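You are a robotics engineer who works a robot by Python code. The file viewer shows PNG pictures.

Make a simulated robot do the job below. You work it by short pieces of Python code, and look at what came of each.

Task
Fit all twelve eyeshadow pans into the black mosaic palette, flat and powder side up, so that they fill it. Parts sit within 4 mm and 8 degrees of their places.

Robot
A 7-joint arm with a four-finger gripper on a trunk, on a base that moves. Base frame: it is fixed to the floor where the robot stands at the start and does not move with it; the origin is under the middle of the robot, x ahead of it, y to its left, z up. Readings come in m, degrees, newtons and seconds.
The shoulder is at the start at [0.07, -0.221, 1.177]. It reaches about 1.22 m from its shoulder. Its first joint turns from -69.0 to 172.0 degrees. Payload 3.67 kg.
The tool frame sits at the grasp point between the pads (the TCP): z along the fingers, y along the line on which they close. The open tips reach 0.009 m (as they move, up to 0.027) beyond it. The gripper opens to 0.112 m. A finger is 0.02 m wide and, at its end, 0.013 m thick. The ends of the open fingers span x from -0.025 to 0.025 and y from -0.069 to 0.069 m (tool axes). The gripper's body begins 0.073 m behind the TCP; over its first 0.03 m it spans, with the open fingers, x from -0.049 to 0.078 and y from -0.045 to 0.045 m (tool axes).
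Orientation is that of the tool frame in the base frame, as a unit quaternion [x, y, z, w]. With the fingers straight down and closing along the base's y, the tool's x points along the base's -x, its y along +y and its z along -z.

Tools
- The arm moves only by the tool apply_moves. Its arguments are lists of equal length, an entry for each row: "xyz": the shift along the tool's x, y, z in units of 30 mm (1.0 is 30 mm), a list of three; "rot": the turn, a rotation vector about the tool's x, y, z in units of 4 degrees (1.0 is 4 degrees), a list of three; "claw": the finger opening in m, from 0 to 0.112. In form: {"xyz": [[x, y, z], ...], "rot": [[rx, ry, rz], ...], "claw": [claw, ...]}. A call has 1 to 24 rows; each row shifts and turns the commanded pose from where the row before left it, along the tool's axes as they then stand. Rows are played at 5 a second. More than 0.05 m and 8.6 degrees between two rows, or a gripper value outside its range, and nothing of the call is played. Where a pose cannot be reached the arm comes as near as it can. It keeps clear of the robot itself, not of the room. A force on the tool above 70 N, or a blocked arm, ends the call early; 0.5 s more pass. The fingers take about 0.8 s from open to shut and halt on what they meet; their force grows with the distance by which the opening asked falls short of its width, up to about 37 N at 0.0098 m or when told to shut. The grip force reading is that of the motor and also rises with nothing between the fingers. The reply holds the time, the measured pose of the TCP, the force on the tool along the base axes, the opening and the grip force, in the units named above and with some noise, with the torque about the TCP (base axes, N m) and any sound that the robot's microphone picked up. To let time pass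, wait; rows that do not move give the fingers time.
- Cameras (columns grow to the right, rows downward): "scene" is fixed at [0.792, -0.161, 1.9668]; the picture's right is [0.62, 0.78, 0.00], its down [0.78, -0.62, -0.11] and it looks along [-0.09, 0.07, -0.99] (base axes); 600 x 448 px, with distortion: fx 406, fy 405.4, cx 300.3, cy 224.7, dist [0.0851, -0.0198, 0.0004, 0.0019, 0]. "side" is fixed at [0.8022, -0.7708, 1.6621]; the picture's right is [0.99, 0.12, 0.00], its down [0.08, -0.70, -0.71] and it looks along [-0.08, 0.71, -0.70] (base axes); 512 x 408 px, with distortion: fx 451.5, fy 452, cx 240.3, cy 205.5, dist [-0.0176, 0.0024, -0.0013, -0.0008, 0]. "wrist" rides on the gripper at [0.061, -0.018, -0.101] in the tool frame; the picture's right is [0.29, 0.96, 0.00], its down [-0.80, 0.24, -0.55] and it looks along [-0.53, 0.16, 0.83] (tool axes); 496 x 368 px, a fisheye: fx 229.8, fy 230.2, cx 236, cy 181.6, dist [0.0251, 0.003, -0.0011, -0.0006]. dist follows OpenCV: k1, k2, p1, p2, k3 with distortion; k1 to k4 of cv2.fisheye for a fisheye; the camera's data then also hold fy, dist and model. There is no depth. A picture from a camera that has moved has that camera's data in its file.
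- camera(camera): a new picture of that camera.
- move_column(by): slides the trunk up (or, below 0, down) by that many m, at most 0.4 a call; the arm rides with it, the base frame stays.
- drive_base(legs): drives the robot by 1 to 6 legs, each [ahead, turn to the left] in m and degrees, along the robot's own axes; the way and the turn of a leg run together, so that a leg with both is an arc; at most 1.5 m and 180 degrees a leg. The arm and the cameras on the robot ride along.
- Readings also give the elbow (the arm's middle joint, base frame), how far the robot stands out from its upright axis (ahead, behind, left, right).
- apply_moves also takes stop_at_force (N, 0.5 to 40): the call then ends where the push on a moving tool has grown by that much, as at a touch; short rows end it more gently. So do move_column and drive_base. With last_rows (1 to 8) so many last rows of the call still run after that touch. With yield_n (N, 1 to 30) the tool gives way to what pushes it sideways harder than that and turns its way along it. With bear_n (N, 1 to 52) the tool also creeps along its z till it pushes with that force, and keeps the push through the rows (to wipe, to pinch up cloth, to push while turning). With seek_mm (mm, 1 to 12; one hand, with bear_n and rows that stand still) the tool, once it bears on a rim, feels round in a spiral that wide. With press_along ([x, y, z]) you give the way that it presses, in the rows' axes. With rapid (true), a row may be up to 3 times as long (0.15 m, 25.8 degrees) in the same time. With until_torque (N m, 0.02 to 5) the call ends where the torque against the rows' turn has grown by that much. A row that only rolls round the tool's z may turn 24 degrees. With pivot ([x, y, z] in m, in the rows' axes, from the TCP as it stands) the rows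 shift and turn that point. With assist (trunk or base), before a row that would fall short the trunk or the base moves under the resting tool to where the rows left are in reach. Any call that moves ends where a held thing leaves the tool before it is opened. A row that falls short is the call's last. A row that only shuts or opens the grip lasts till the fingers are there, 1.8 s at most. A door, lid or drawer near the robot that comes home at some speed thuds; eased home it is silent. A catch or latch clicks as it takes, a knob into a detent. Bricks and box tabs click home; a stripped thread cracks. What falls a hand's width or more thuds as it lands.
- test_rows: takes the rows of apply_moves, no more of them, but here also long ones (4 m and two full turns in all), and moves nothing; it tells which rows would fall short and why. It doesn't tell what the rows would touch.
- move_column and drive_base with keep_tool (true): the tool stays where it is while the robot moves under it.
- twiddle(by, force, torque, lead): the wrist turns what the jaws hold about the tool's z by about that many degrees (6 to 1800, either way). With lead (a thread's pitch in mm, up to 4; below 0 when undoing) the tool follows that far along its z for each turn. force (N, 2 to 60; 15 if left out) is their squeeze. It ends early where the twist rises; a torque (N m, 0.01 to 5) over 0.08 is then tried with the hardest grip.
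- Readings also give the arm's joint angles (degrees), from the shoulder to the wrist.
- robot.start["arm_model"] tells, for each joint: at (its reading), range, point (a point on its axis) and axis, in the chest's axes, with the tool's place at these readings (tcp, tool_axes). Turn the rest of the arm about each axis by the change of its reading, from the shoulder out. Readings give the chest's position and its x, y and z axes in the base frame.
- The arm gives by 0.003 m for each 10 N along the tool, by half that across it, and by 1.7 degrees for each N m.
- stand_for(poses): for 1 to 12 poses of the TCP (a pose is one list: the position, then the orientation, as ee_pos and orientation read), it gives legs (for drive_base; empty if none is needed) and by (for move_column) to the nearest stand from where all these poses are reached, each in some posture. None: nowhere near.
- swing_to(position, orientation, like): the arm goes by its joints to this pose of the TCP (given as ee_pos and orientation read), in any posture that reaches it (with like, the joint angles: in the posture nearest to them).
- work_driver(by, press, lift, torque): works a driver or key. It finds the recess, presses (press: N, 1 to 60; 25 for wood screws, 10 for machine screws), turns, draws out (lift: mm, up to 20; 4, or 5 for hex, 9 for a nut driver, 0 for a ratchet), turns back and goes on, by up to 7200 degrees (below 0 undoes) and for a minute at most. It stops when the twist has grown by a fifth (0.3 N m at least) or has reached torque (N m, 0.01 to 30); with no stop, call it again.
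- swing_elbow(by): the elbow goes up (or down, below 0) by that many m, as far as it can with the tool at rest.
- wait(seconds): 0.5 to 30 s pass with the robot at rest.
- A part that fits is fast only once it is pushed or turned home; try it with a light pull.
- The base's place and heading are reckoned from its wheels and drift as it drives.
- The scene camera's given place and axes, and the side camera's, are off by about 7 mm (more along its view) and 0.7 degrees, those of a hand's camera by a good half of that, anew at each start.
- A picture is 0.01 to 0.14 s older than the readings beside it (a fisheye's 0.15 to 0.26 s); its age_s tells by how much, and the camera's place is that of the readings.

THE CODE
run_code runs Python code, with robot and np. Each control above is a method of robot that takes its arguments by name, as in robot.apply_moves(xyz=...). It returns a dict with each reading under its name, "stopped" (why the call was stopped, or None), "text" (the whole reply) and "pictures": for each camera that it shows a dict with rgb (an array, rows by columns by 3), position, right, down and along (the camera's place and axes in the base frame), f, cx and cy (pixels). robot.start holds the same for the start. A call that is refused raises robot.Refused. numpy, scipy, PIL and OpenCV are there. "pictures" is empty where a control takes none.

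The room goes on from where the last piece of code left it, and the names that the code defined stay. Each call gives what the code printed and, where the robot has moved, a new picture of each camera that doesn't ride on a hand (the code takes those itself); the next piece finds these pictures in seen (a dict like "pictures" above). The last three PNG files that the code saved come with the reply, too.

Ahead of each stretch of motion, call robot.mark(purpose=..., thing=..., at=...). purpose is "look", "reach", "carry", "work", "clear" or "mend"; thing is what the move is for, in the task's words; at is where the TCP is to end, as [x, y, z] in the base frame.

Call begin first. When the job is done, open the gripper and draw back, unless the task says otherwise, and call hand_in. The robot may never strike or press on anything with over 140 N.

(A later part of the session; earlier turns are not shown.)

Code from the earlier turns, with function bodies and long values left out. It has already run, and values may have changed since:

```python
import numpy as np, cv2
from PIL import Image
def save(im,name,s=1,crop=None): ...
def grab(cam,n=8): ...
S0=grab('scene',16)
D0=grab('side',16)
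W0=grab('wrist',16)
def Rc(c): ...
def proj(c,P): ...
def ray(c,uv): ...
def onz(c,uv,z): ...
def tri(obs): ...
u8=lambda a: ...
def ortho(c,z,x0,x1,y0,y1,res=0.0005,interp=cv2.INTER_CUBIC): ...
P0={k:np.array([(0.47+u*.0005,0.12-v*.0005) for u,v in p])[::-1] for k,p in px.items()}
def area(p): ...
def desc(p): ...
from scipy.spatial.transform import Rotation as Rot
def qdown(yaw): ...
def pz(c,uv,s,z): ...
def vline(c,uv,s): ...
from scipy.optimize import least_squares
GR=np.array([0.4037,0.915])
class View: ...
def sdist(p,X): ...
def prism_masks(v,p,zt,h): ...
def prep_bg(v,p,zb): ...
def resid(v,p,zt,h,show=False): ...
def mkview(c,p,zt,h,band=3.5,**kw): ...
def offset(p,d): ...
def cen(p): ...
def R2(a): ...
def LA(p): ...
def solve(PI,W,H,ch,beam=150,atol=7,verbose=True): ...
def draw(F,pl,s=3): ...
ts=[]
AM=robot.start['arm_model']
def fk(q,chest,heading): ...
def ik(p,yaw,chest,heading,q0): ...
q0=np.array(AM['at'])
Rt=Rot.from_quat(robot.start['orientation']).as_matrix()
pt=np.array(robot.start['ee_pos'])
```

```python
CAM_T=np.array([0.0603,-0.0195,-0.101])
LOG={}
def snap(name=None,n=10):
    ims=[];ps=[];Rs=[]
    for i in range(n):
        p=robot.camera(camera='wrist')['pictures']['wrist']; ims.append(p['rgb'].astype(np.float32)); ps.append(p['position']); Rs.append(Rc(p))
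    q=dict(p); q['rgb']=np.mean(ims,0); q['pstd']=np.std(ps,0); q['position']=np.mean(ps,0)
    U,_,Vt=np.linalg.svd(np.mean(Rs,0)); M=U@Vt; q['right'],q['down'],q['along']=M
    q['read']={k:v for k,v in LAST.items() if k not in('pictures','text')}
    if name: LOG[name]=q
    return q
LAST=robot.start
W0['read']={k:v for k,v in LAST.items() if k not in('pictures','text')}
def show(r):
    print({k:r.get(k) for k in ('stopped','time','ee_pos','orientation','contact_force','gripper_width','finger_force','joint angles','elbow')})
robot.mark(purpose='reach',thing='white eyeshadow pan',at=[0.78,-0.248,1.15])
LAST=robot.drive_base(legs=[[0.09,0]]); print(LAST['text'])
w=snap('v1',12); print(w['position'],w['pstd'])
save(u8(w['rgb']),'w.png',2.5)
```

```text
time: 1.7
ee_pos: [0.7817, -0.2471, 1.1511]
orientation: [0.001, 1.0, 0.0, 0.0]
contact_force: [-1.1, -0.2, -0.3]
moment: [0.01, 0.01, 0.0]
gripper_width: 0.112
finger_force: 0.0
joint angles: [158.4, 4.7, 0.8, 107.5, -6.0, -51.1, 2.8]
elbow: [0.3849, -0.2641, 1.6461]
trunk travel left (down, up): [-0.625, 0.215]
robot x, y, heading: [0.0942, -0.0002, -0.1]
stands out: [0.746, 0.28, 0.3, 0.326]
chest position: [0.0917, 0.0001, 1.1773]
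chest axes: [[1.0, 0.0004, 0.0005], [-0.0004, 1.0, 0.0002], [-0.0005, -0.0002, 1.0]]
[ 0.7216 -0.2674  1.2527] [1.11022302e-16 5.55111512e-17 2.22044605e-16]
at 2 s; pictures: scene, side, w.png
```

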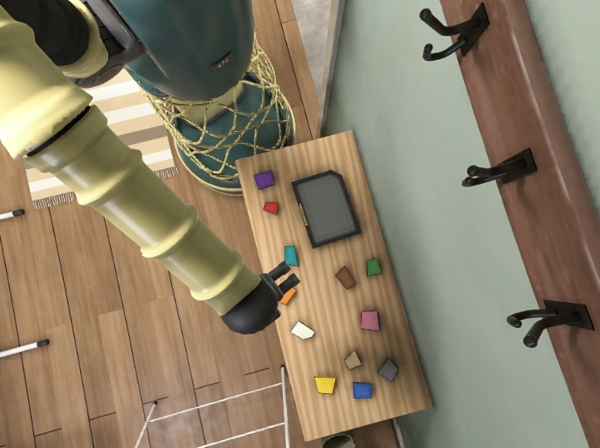

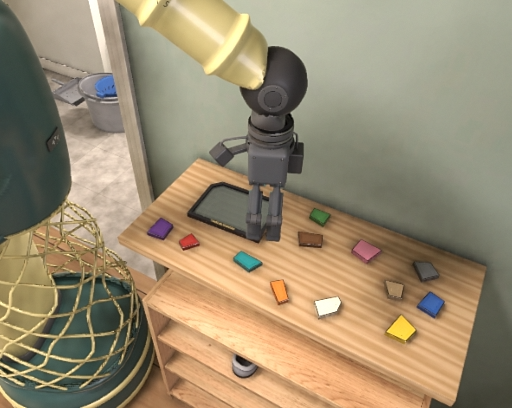

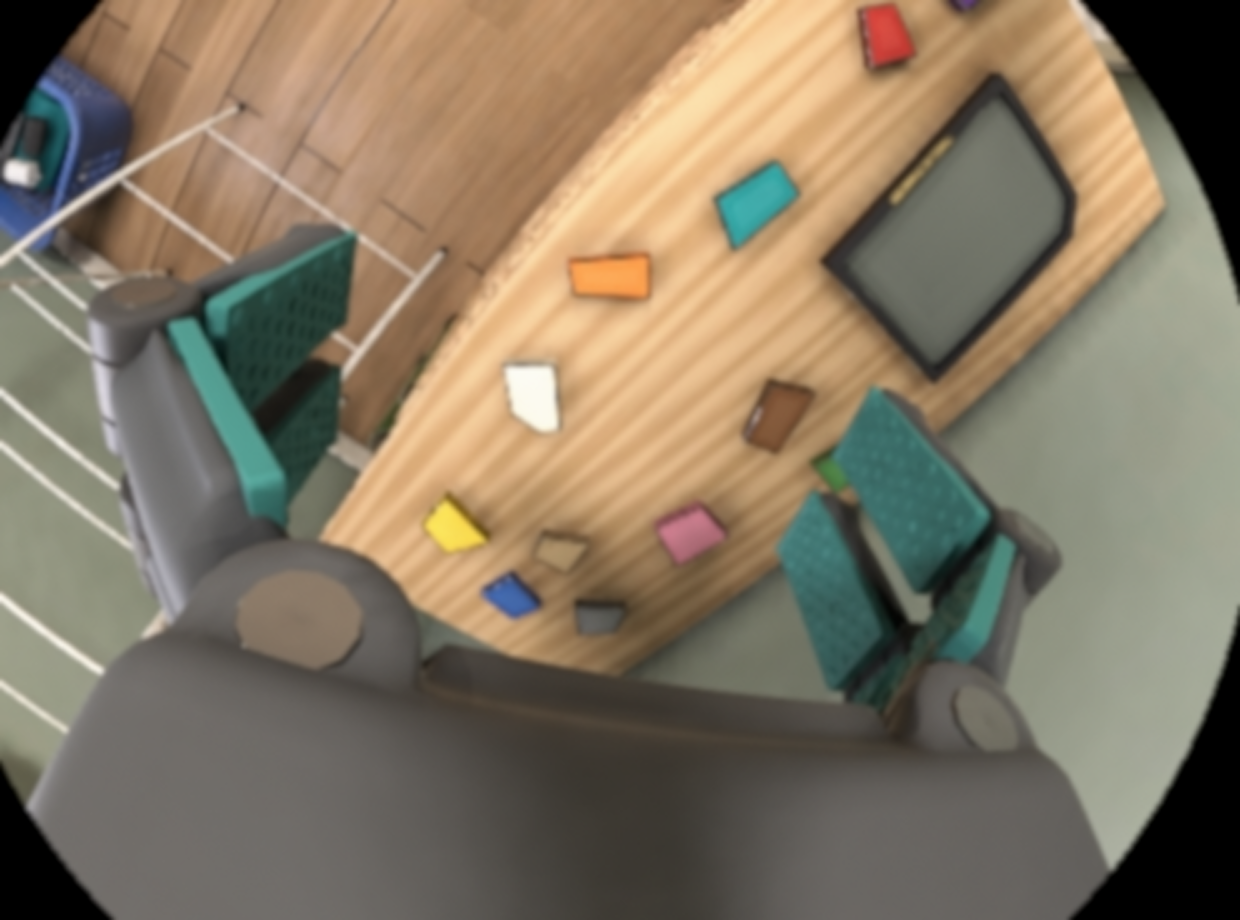

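```python
from scipy.interpolate import PchipInterpolator
def yaw_of(q):
    R=Rot.from_quat(q).as_matrix(); return np.degrees(np.arctan2(-R[0,1]-R[1,0],R[1,1]-R[0,0]))
CMD={'p':np.array([0.7817,-0.2474,1.1512]),'R':qdown(0.0-0.08),'yaw':-0.08,'claw':0.112}
def rows_from(poses):
    p=CMD['p'].copy(); R=CMD['R']; xyz=[];rot=[];claw=[]
    for P,Rn,c in poses:
        xyz.append((R.inv().apply(P-p)/0.03).tolist()); rot.append((np.degrees((R.inv()*Rn).as_rotvec())/4).tolist()); claw.append(float(np.clip(c,0,0.112)))
        p=np.array(P);R=Rn
    return dict(xyz=xyz,rot=rot,claw=claw)
def path(wps,vmax=0.042,wmax=8.2,ease=0.35,nmin=2):
    # wps: [x,y,z,yaw,claw]; a smooth curve through them, eased at both ends
    W=np.array([np.r_[CMD['p'],CMD['yaw'],CMD['claw']]]+[np.array(w,float) for w in wps])
    d=np.maximum(np.maximum(np.linalg.norm(np.diff(W[:,:3],axis=0),axis=1)/vmax,abs(np.diff(W[:,3]))/wmax),1e-3)
    s=np.r_[0,np.cumsum(d)]; f=PchipInterpolator(s,W); u=np.linspace(0,s[-1],600); X=f(u)
    dd=np.maximum(np.linalg.norm(np.diff(X[:,:3],axis=0),axis=1)/vmax,abs(np.diff(X[:,3]))/wmax)+1e-9; T=np.r_[0,np.cumsum(dd)]
    n=nmin
    while True:
        wt=np.ones(n)
        if n>=3: wt[0]=0.5; wt[-1]=ease
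        if n>=6: wt[-2]=0.75
        if T[-1]/wt.sum()<=1: break
        n+=1
    t=np.cumsum(wt)/wt.sum()*T[-1]; X=f(np.interp(t,T,u))
    return X
def play(X,**kw):
    global LAST
    X=np.array(X,float)
    for i in range(0,len(X),24):
        ch=X[i:i+24]
        LAST=robot.apply_moves(**rows_from([(x[:3],qdown(x[3]),x[4]) for x in ch]),**kw)
        if LAST['stopped']:
            print('STOPPED',LAST['stopped']); CMD['p']=np.array(LAST['ee_pos']); CMD['claw']=ch[-1][4]; return LAST
        x=ch[-1]; CMD.update(p=x[:3].copy(),R=qdown(x[3]),yaw=x[3],claw=x[4])
    return LAST
def test(X):
    X=np.array(X,float)
    if len(X)>24: X=X[np.round(np.linspace(0,len(X)-1,24)).astype(int)]
    return robot.test_rows(**rows_from([(x[:3],qdown(x[3]),x[4]) for x in X]))['text']
def rep():
    r=LAST; print('t',r['time'],'pos',r['ee_pos'],'err',((np.array(r['ee_pos'])-CMD['p'])*1000).round(1),'q',r['orientation'],'yaw',round(yaw_of(r['orientation']),2),'cmd',round(CMD['yaw'],2),'F',r['contact_force'],'w',r['gripper_width'],'ff',r['finger_force'],'\n  J',r['joint angles'],'elbow',r['elbow'],'chest',r['chest position'],r['stopped'])
print(yaw_of(qdown(30).as_quat()),yaw_of(LAST['orientation']))
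X=path([[0.885,-0.252,1.03,12,0.075]]); print(X.round(3)); print(test(X))
robot.mark(purpose='reach',thing='white eyeshadow pan',at=[0.917,-0.254,0.91])
play(X); rep()
w=snap('v2',12); print(w['position'])
save(u8(w['rgb']),'w.png',3)
```

```text
29.999999999999996 -0.11459152082900123
[[ 0.795 -0.248  1.135  1.489  0.107]
 [ 0.822 -0.249  1.104  4.626  0.098]
 [ 0.849 -0.25   1.072  7.764  0.088]
 [ 0.876 -0.252  1.041 10.902  0.078]
 [ 0.885 -0.252  1.03  12.     0.075]]
every row is in reach
t 3.1 pos [0.8855, -0.2523, 1.0305] err [ 0.5 -0.3  0.5] q [-0.104, 0.995, -0.001, 0.0] yaw 11.93 cmd 12.0 F [0.1, 0.3, -0.5] w 0.0748 ff 0.0 
  J [141.1, 6.8, 3.4, 95.2, -10.5, -46.5, -6.2] elbow [0.5118, -0.2805, 1.5568] chest [0.0918, -0.0001, 1.1774] None
[ 0.8293 -0.2837  1.1307]
at 3 s; pictures: scene, side, w.png
```

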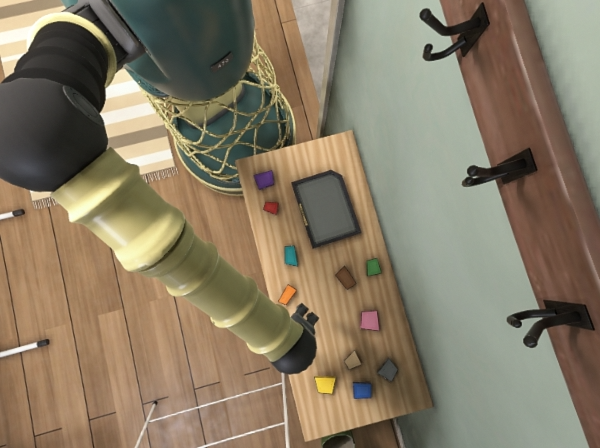

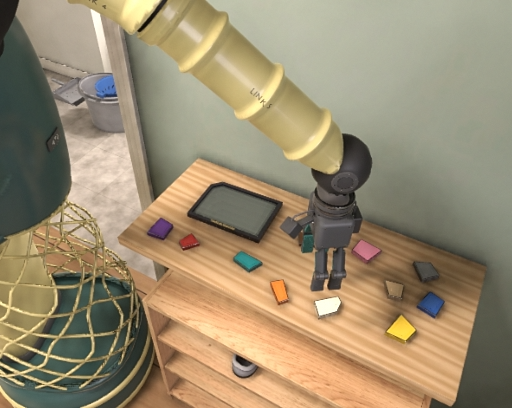

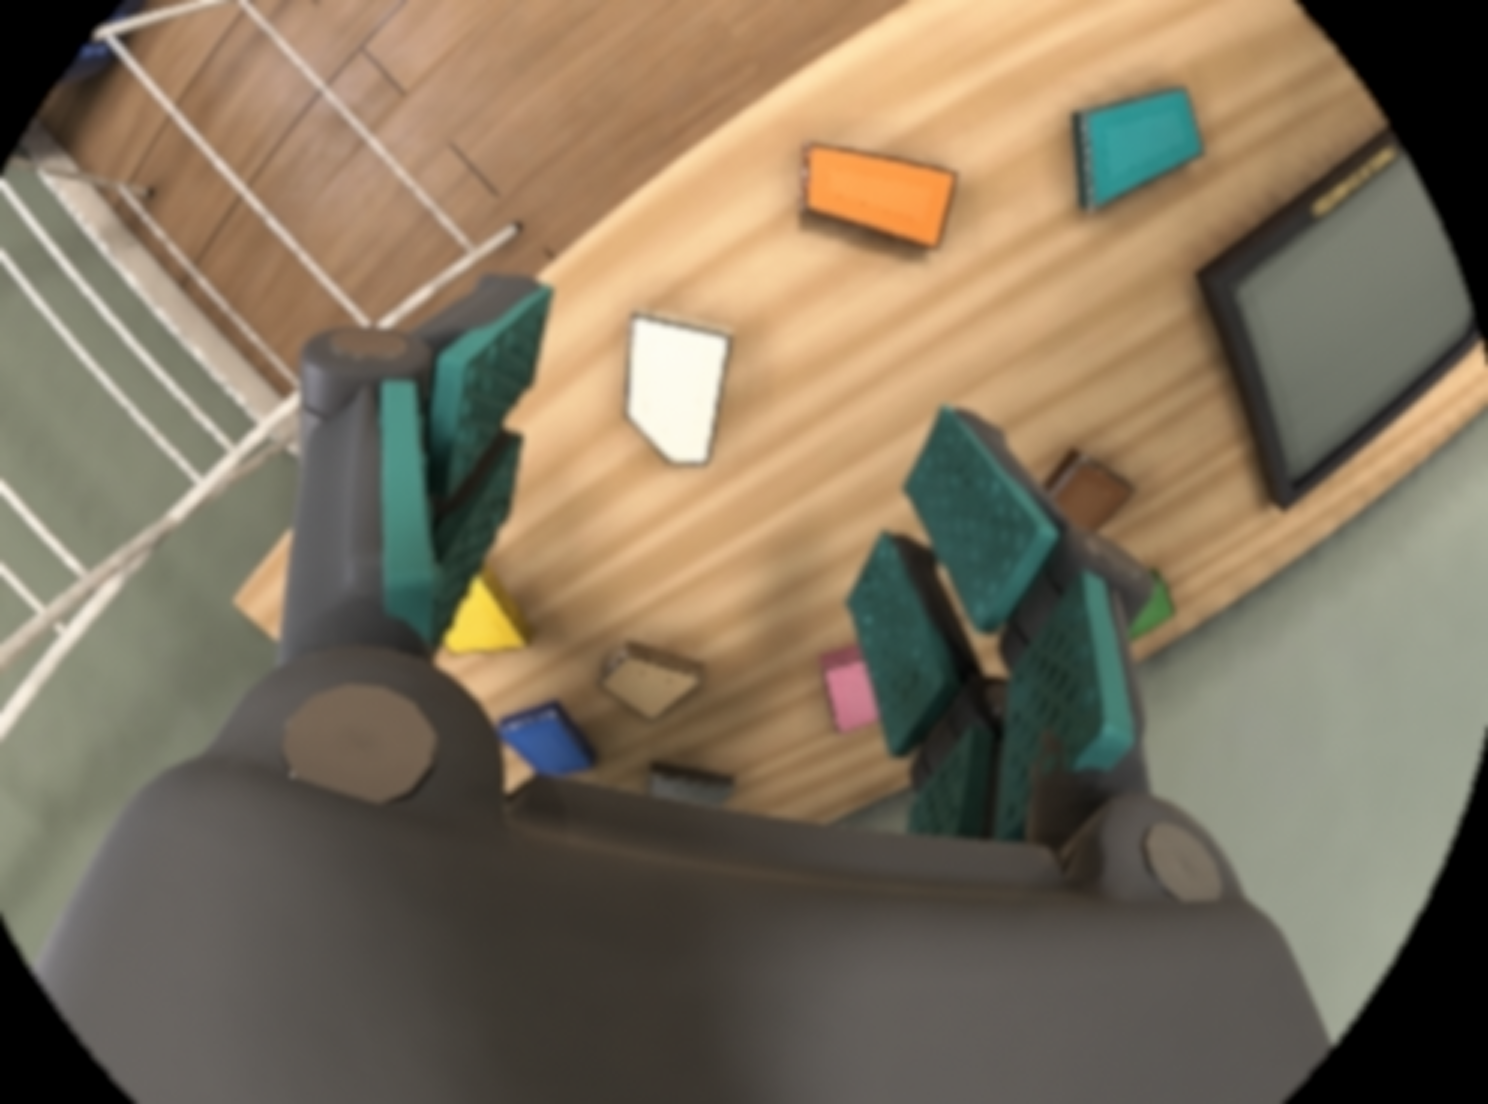

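```python
S1=grab('scene',12);D1=grab('side',12)
Image.fromarray(u8(ortho(LOG['v2'],0.888,0.62,1.17,-0.36,0.06,0.0004))).save('a.png')
Image.fromarray(u8(ortho(LOG['v1'],0.888,0.47,1.22,-0.36,0.12,0.0005))).save('b.png')
save(u8(D1['rgb']*1.6),'c.png',12,(180,175,290,248))
```

```text
at 3 s; pictures: a.png, b.png, c.png
```

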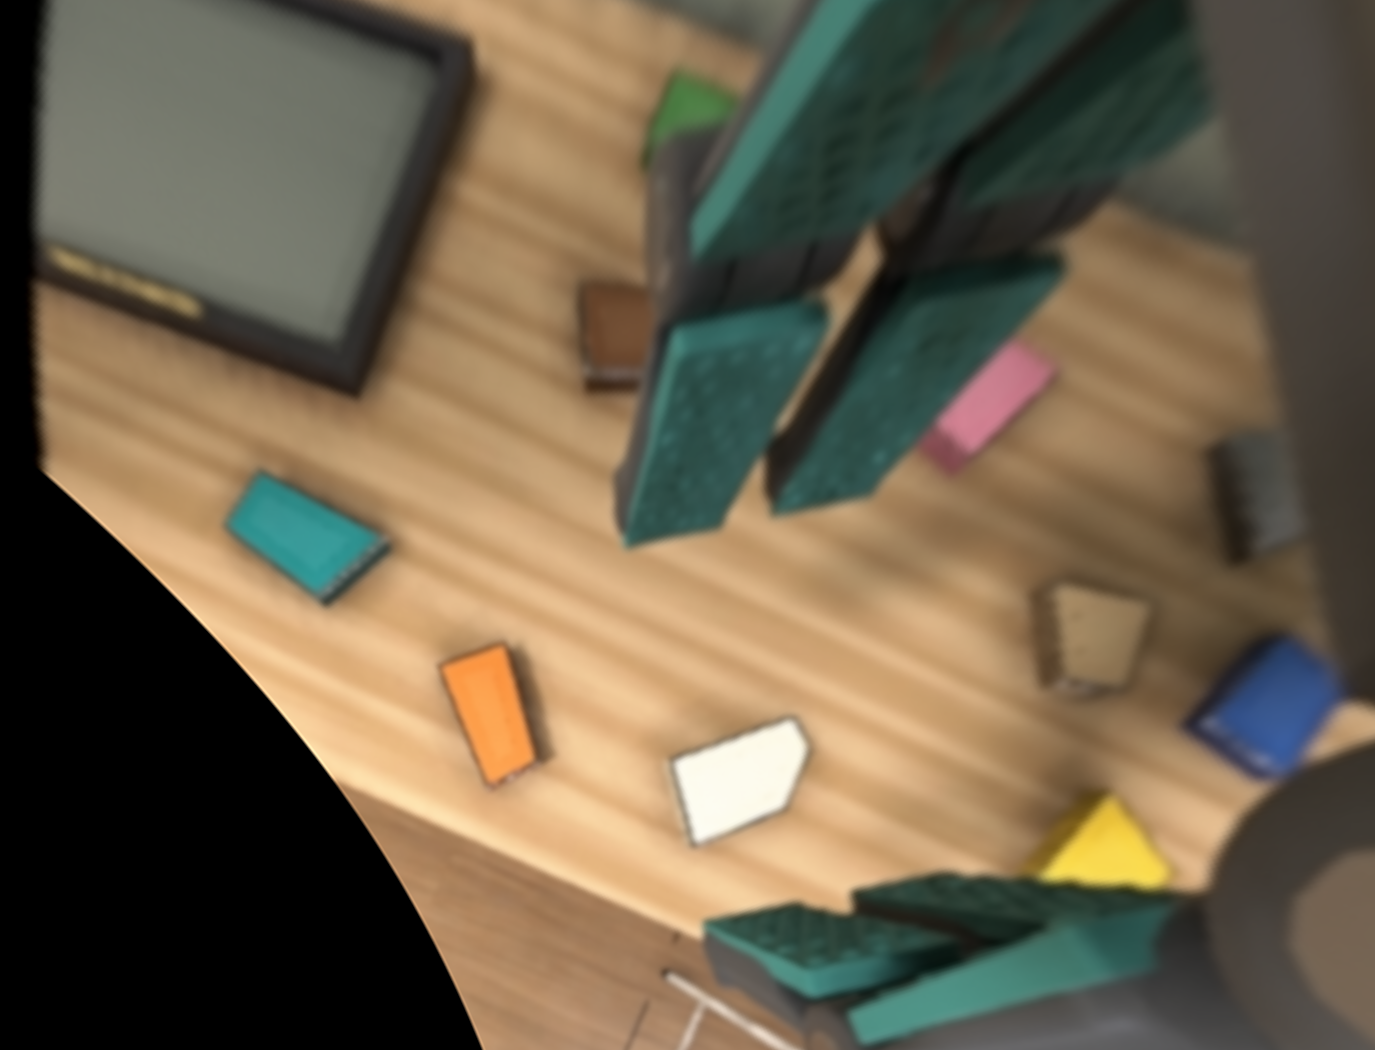

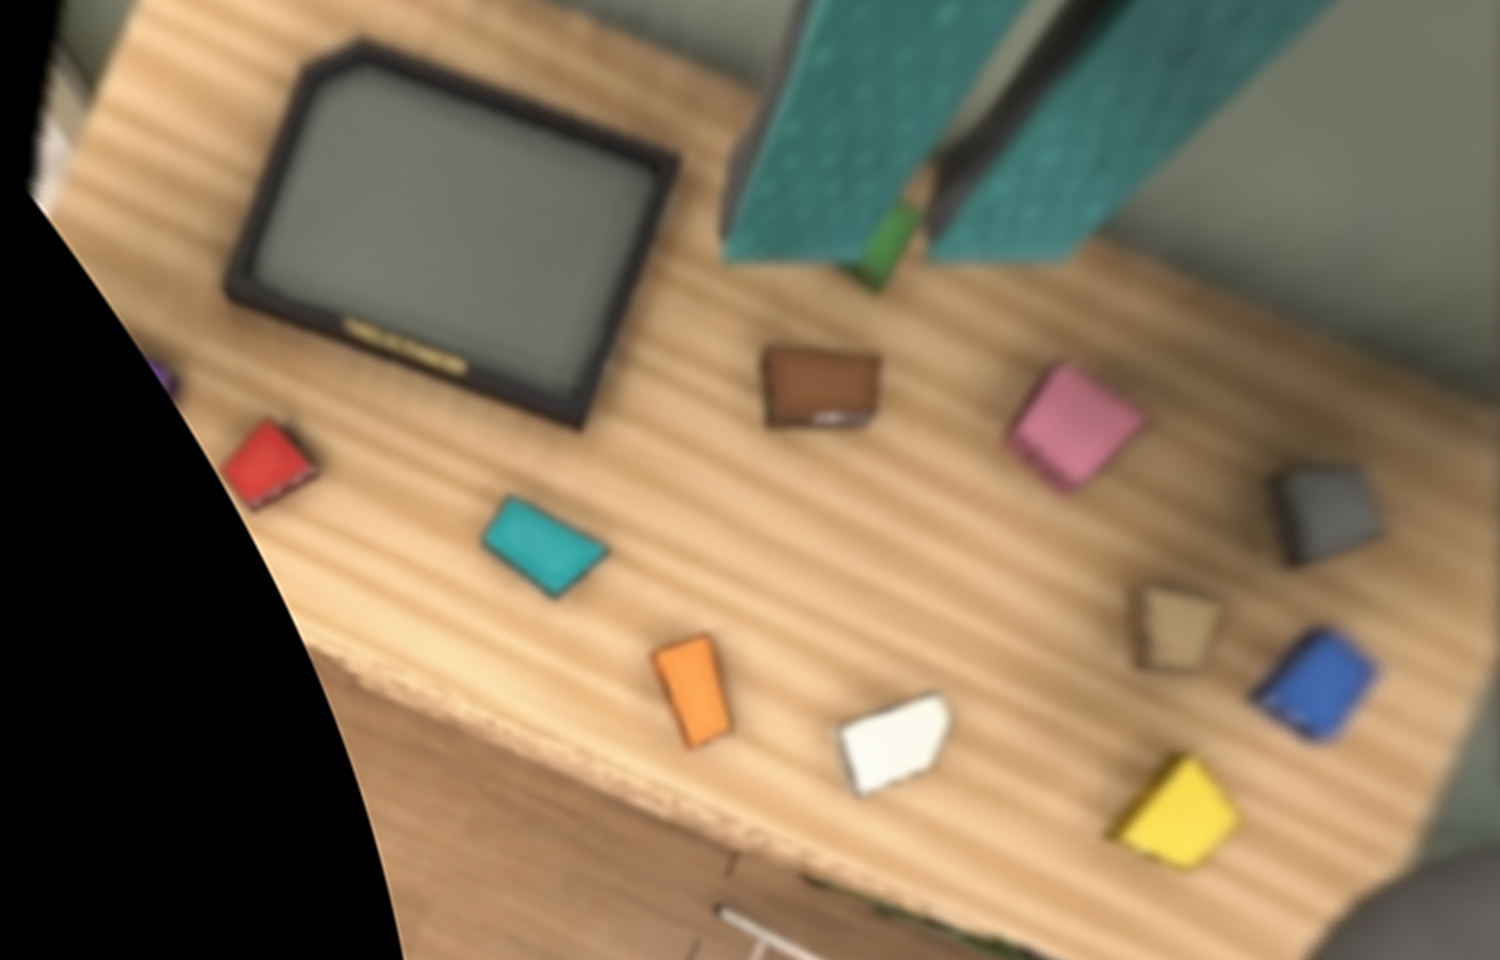

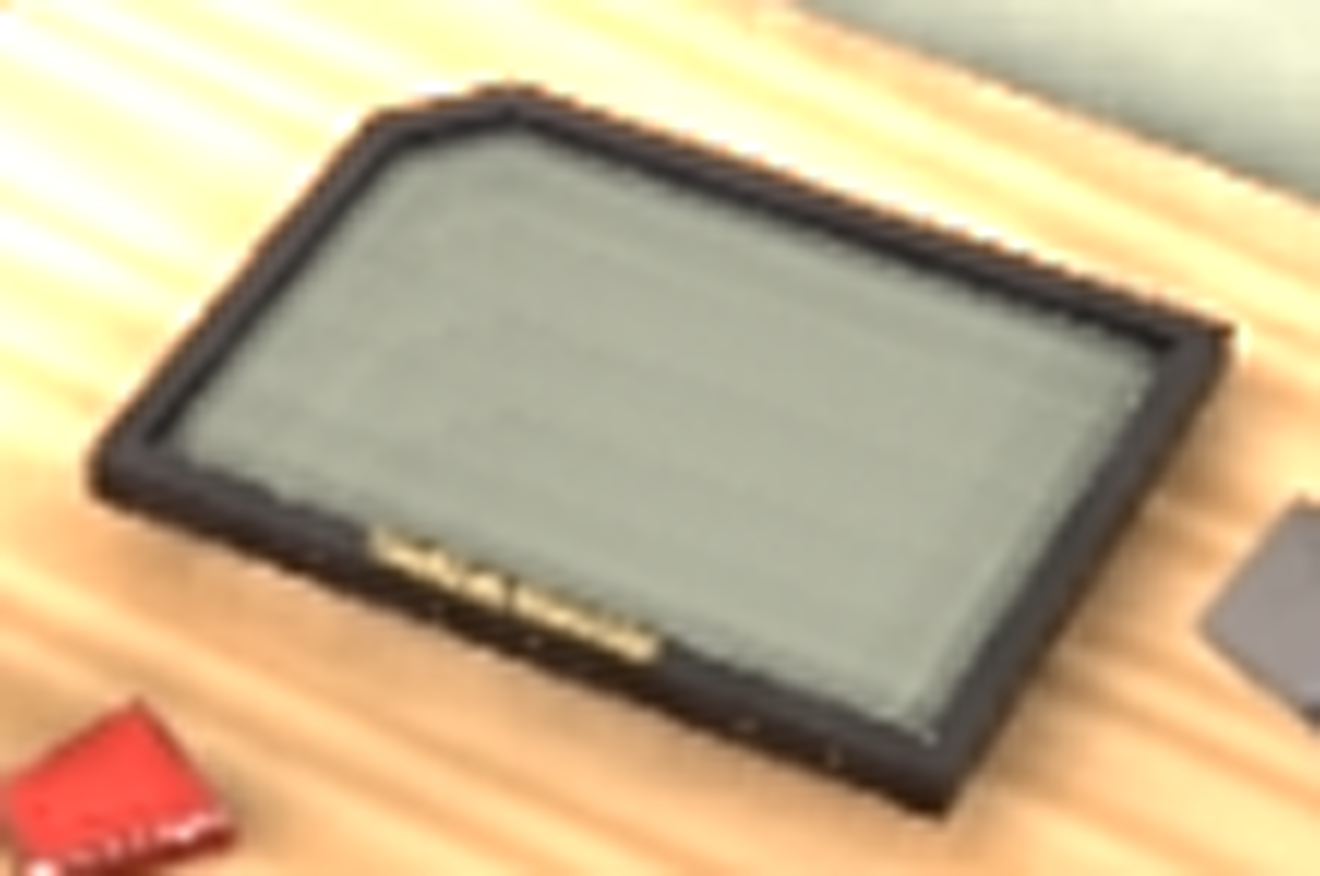

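```python
X=path([[0.914,-0.252,0.965,20,0.050]],vmax=0.03); print(X.round(3))
play(X); rep()
w=snap('v3',16); print(w['position'])
save(u8(w['rgb']),'w.png',3)
D2=grab('side',12);S2=grab('scene',12)
save(u8(D2['rgb']),'b.png',7,(270,200,420,340))
```

```text
[[ 0.89  -0.252  1.019 13.404  0.071]
 [ 0.9   -0.252  0.996 16.211  0.062]
 [ 0.91  -0.252  0.973 19.018  0.053]
 [ 0.914 -0.252  0.965 20.     0.05 ]]
t 4.3 pos [0.9148, -0.2524, 0.9637] err [ 0.8 -0.4 -1.3] q [-0.175, 0.985, 0.002, -0.003] yaw 20.15 cmd 20.0 F [-0.3, 0.2, 0.2] w 0.0495 ff 0.0 
  J [133.7, 8.0, 5.3, 90.7, -13.4, -44.3, -12.7] elbow [0.5589, -0.2915, 1.5052] chest [0.0922, 0.0002, 1.1773] None
[ 0.8647125 -0.29205    1.0670125]
at 4 s; pictures: scene, side, w.png, b.png
```

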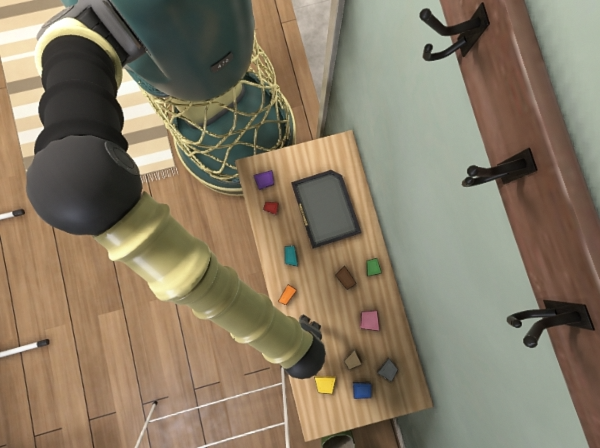

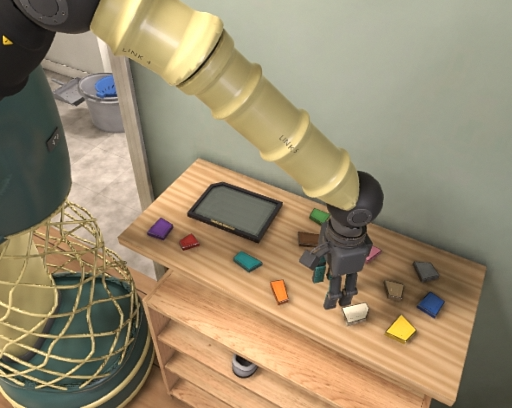

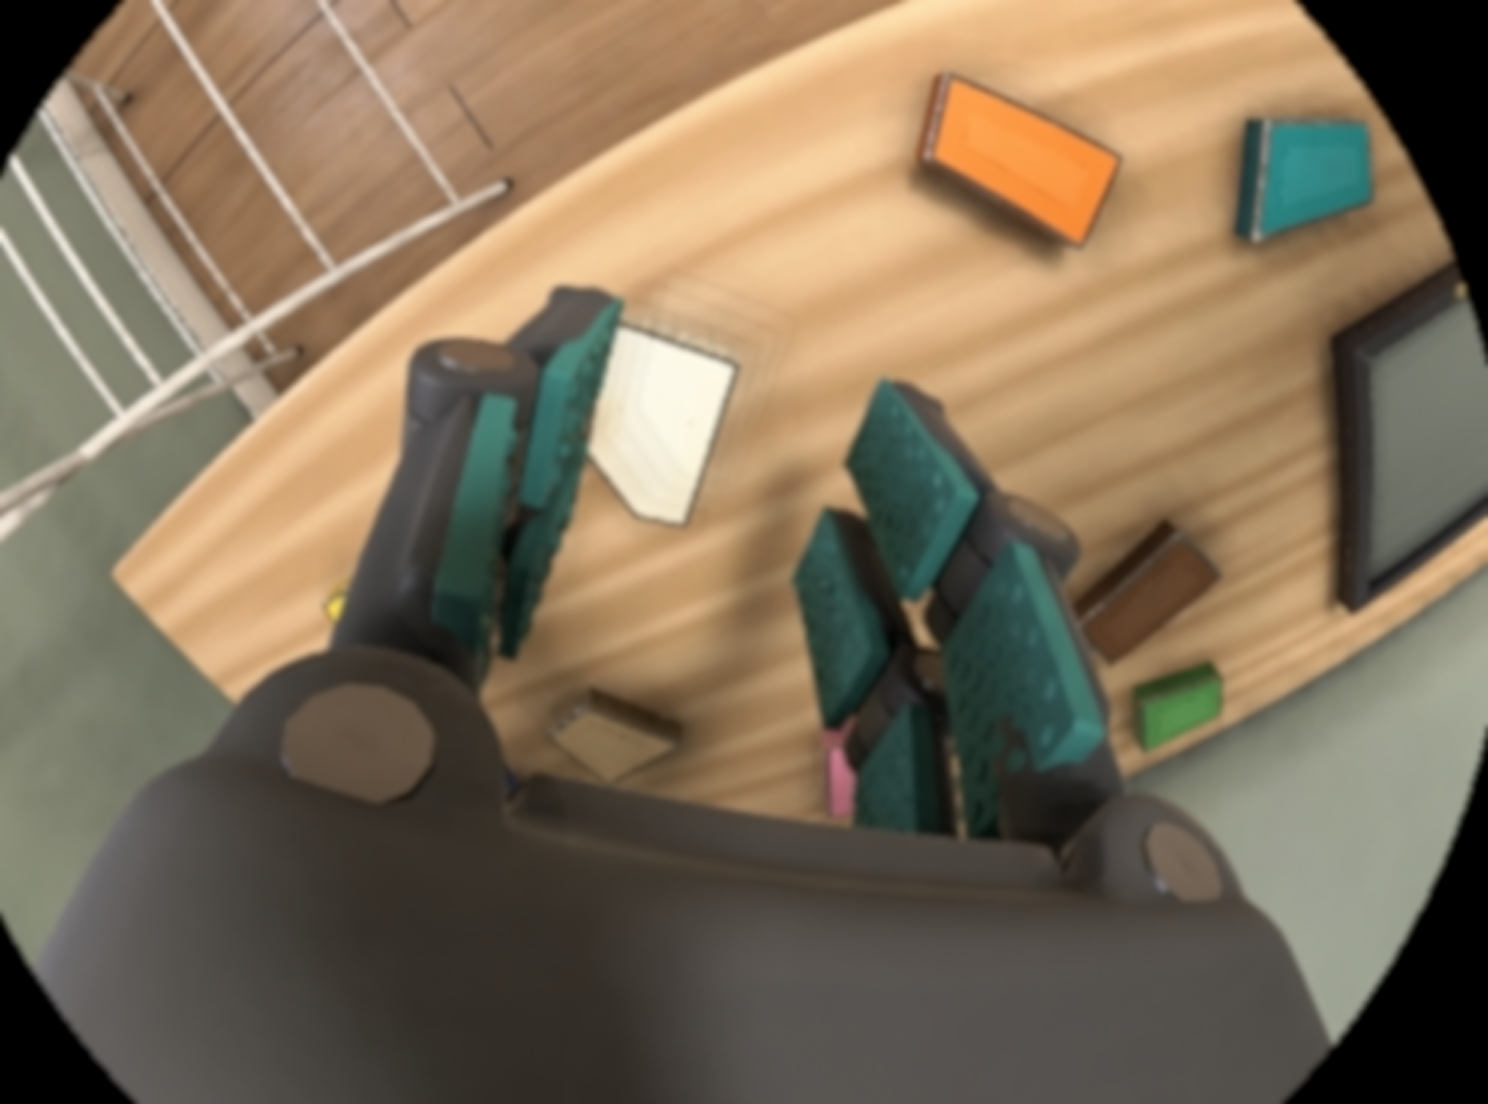

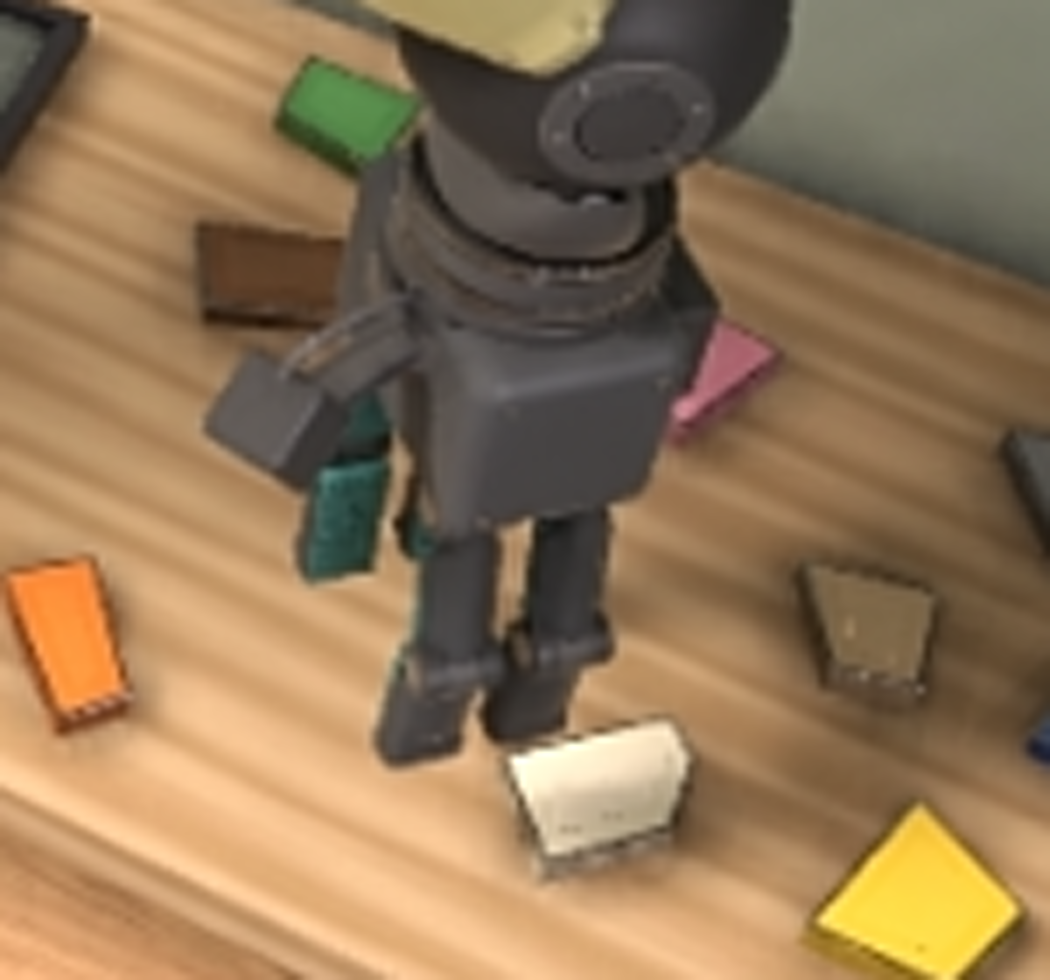

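```python
r=robot.camera(camera='wrist'); print(r['text'], r.keys())
w=snap('v3',16); print(w['position'],w['pstd'])
save(u8(w['rgb']),'w.png',3)
D2=grab('side',12);S2=grab('scene',12)
a=ortho(D1,0.888,0.47,1.22,-0.36,0.12,0.0007);b=ortho(D2,0.888,0.47,1.22,-0.36,0.12,0.0007)
Image.fromarray(u8(np.vstack([a,b]))).save('b.png')
print(D2['std'],S2['std'])
```

```text
taken dict_keys(['stopped', 'text', 'taken', 'pictures'])
[ 0.8647 -0.2921  1.067 ] [2.22044605e-16 0.00000000e+00 0.00000000e+00]
0.7628701 0.7170669
at 4 s; pictures: w.png, b.png
```

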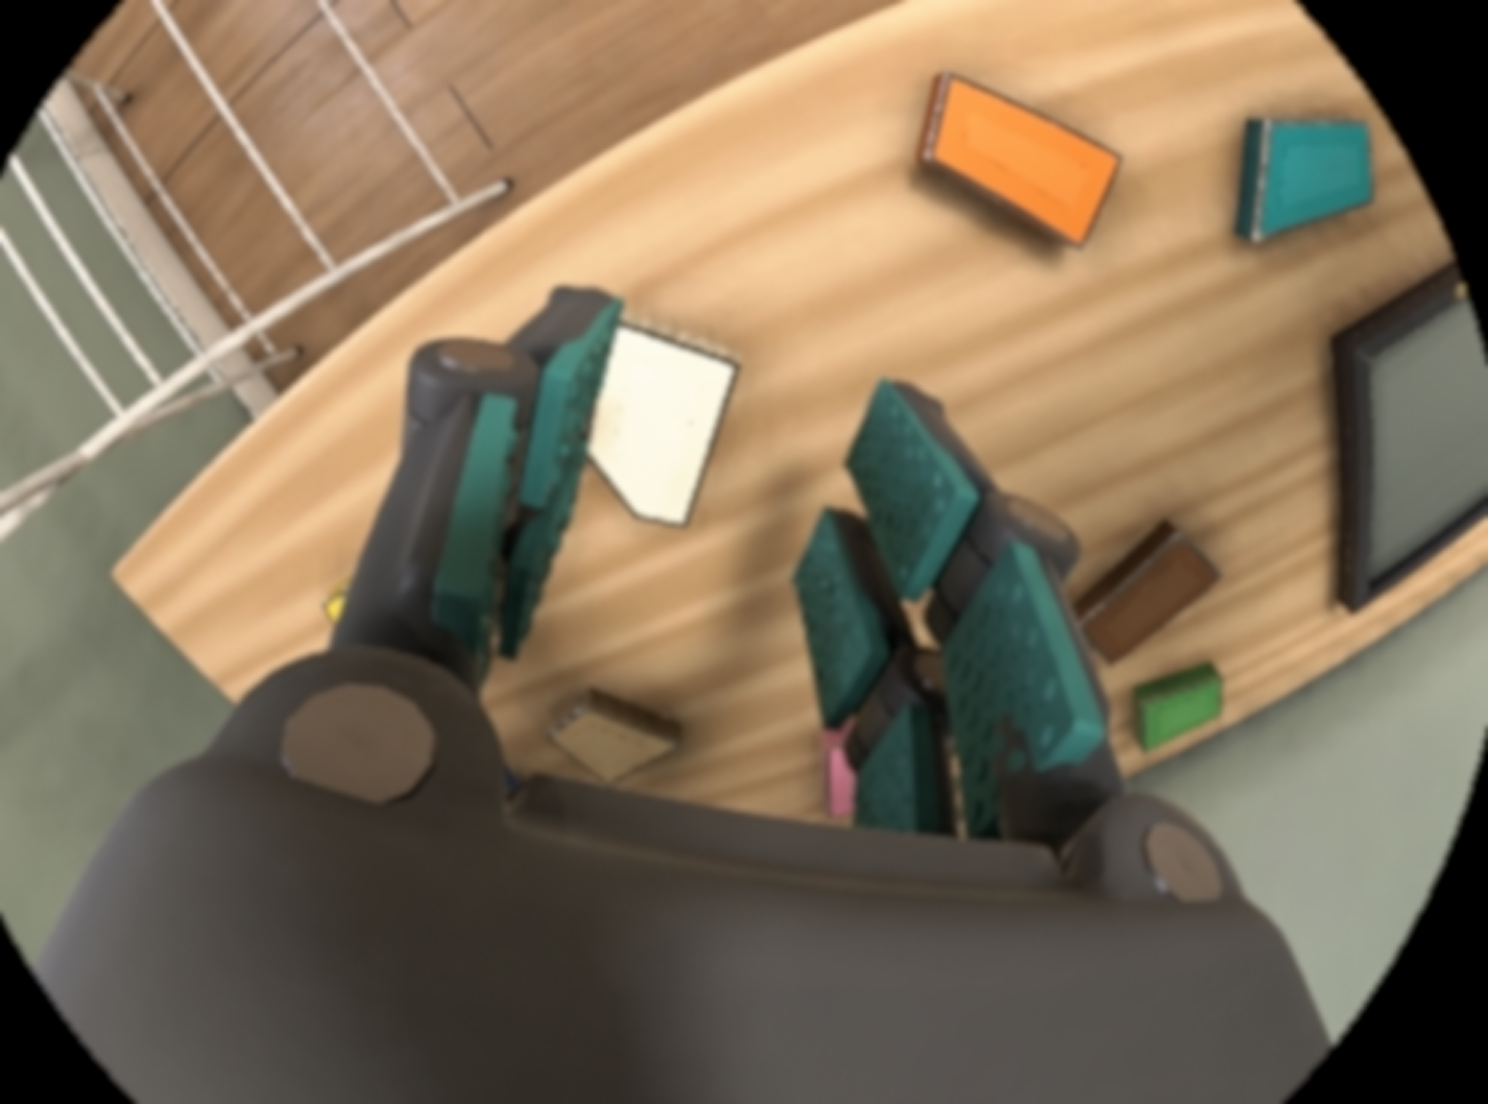

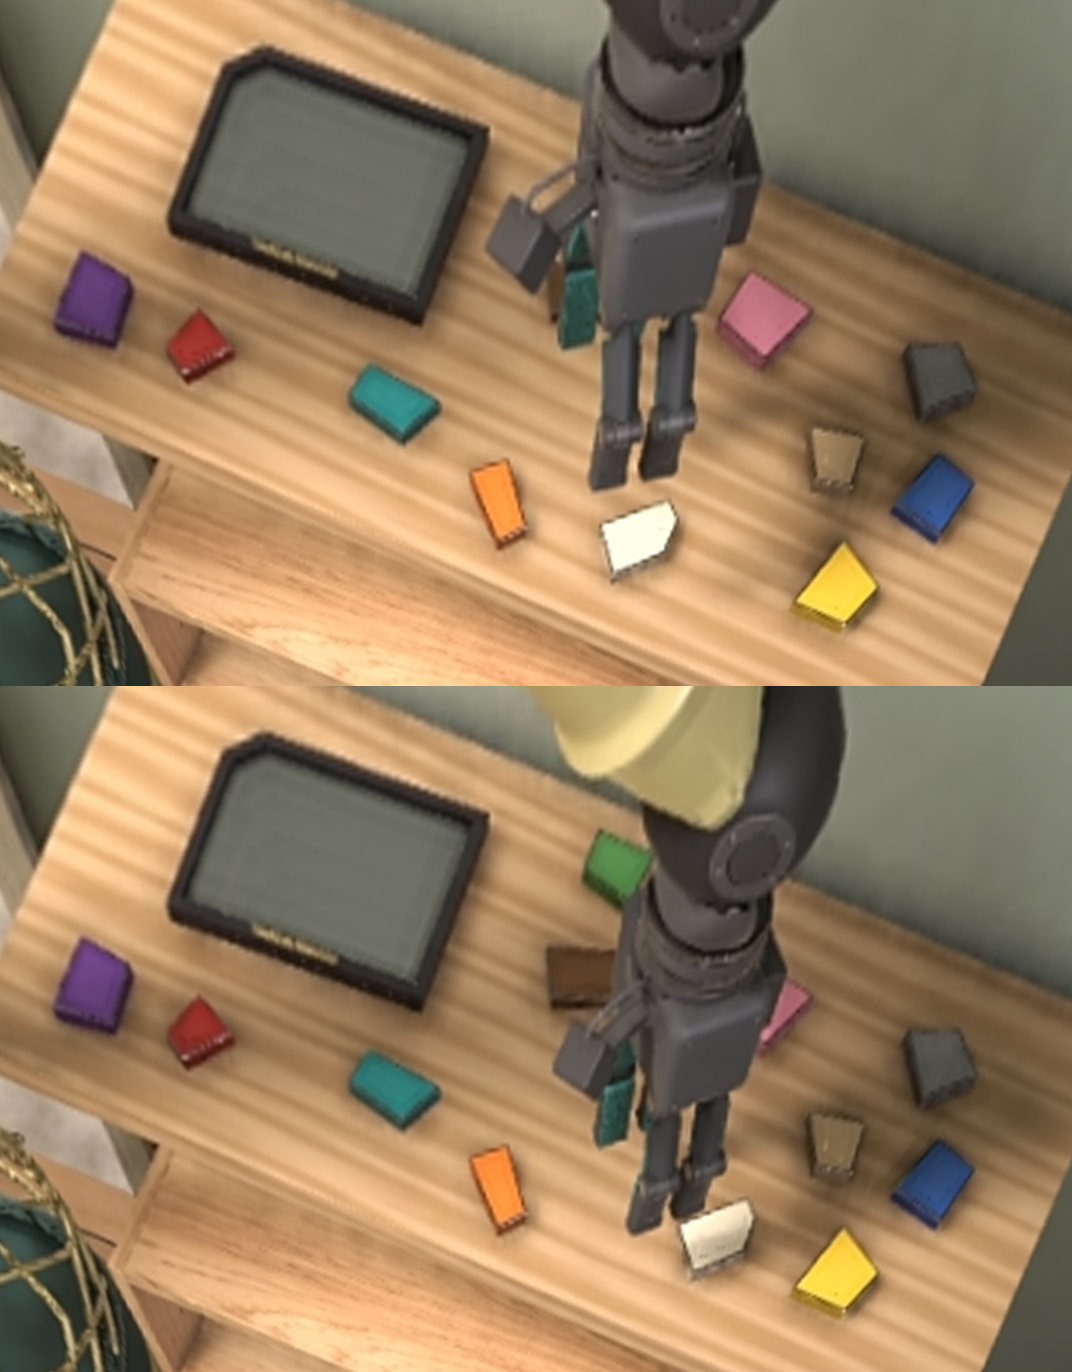

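```python
LAST=robot.wait(seconds=0.5); rep()
w=snap('v3',16); print(w['position'],w['pstd'],w['age_s'])
save(u8(w['rgb']),'w.png',3)
D2=grab('side',12);S2=grab('scene',12)
a=ortho(w,0.895,0.68,1.15,-0.36,-0.1,0.0004);b=ortho(D2,0.888,0.68,1.15,-0.36,-0.1,0.0004)
Image.fromarray(u8(np.vstack([a,b]))).save('b.png')
```

```text
t 5.0 pos [0.9151, -0.2525, 0.9645] err [ 1.1 -0.5 -0.5] q [-0.175, 0.985, 0.002, -0.002] yaw 20.15 cmd 20.0 F [0.9, 0.1, 0.5] w 0.0495 ff 0.1 
  J [133.7, 8.1, 5.2, 90.8, -13.4, -44.2, -12.6] elbow [0.5589, -0.2915, 1.5052] chest [0.0922, -0.0001, 1.1773] None
[ 0.8647 -0.2922  1.0669] [2.22044605e-16 1.11022302e-16 2.22044605e-16] 0.19
at 5 s; pictures: scene, side, w.png, b.png
```

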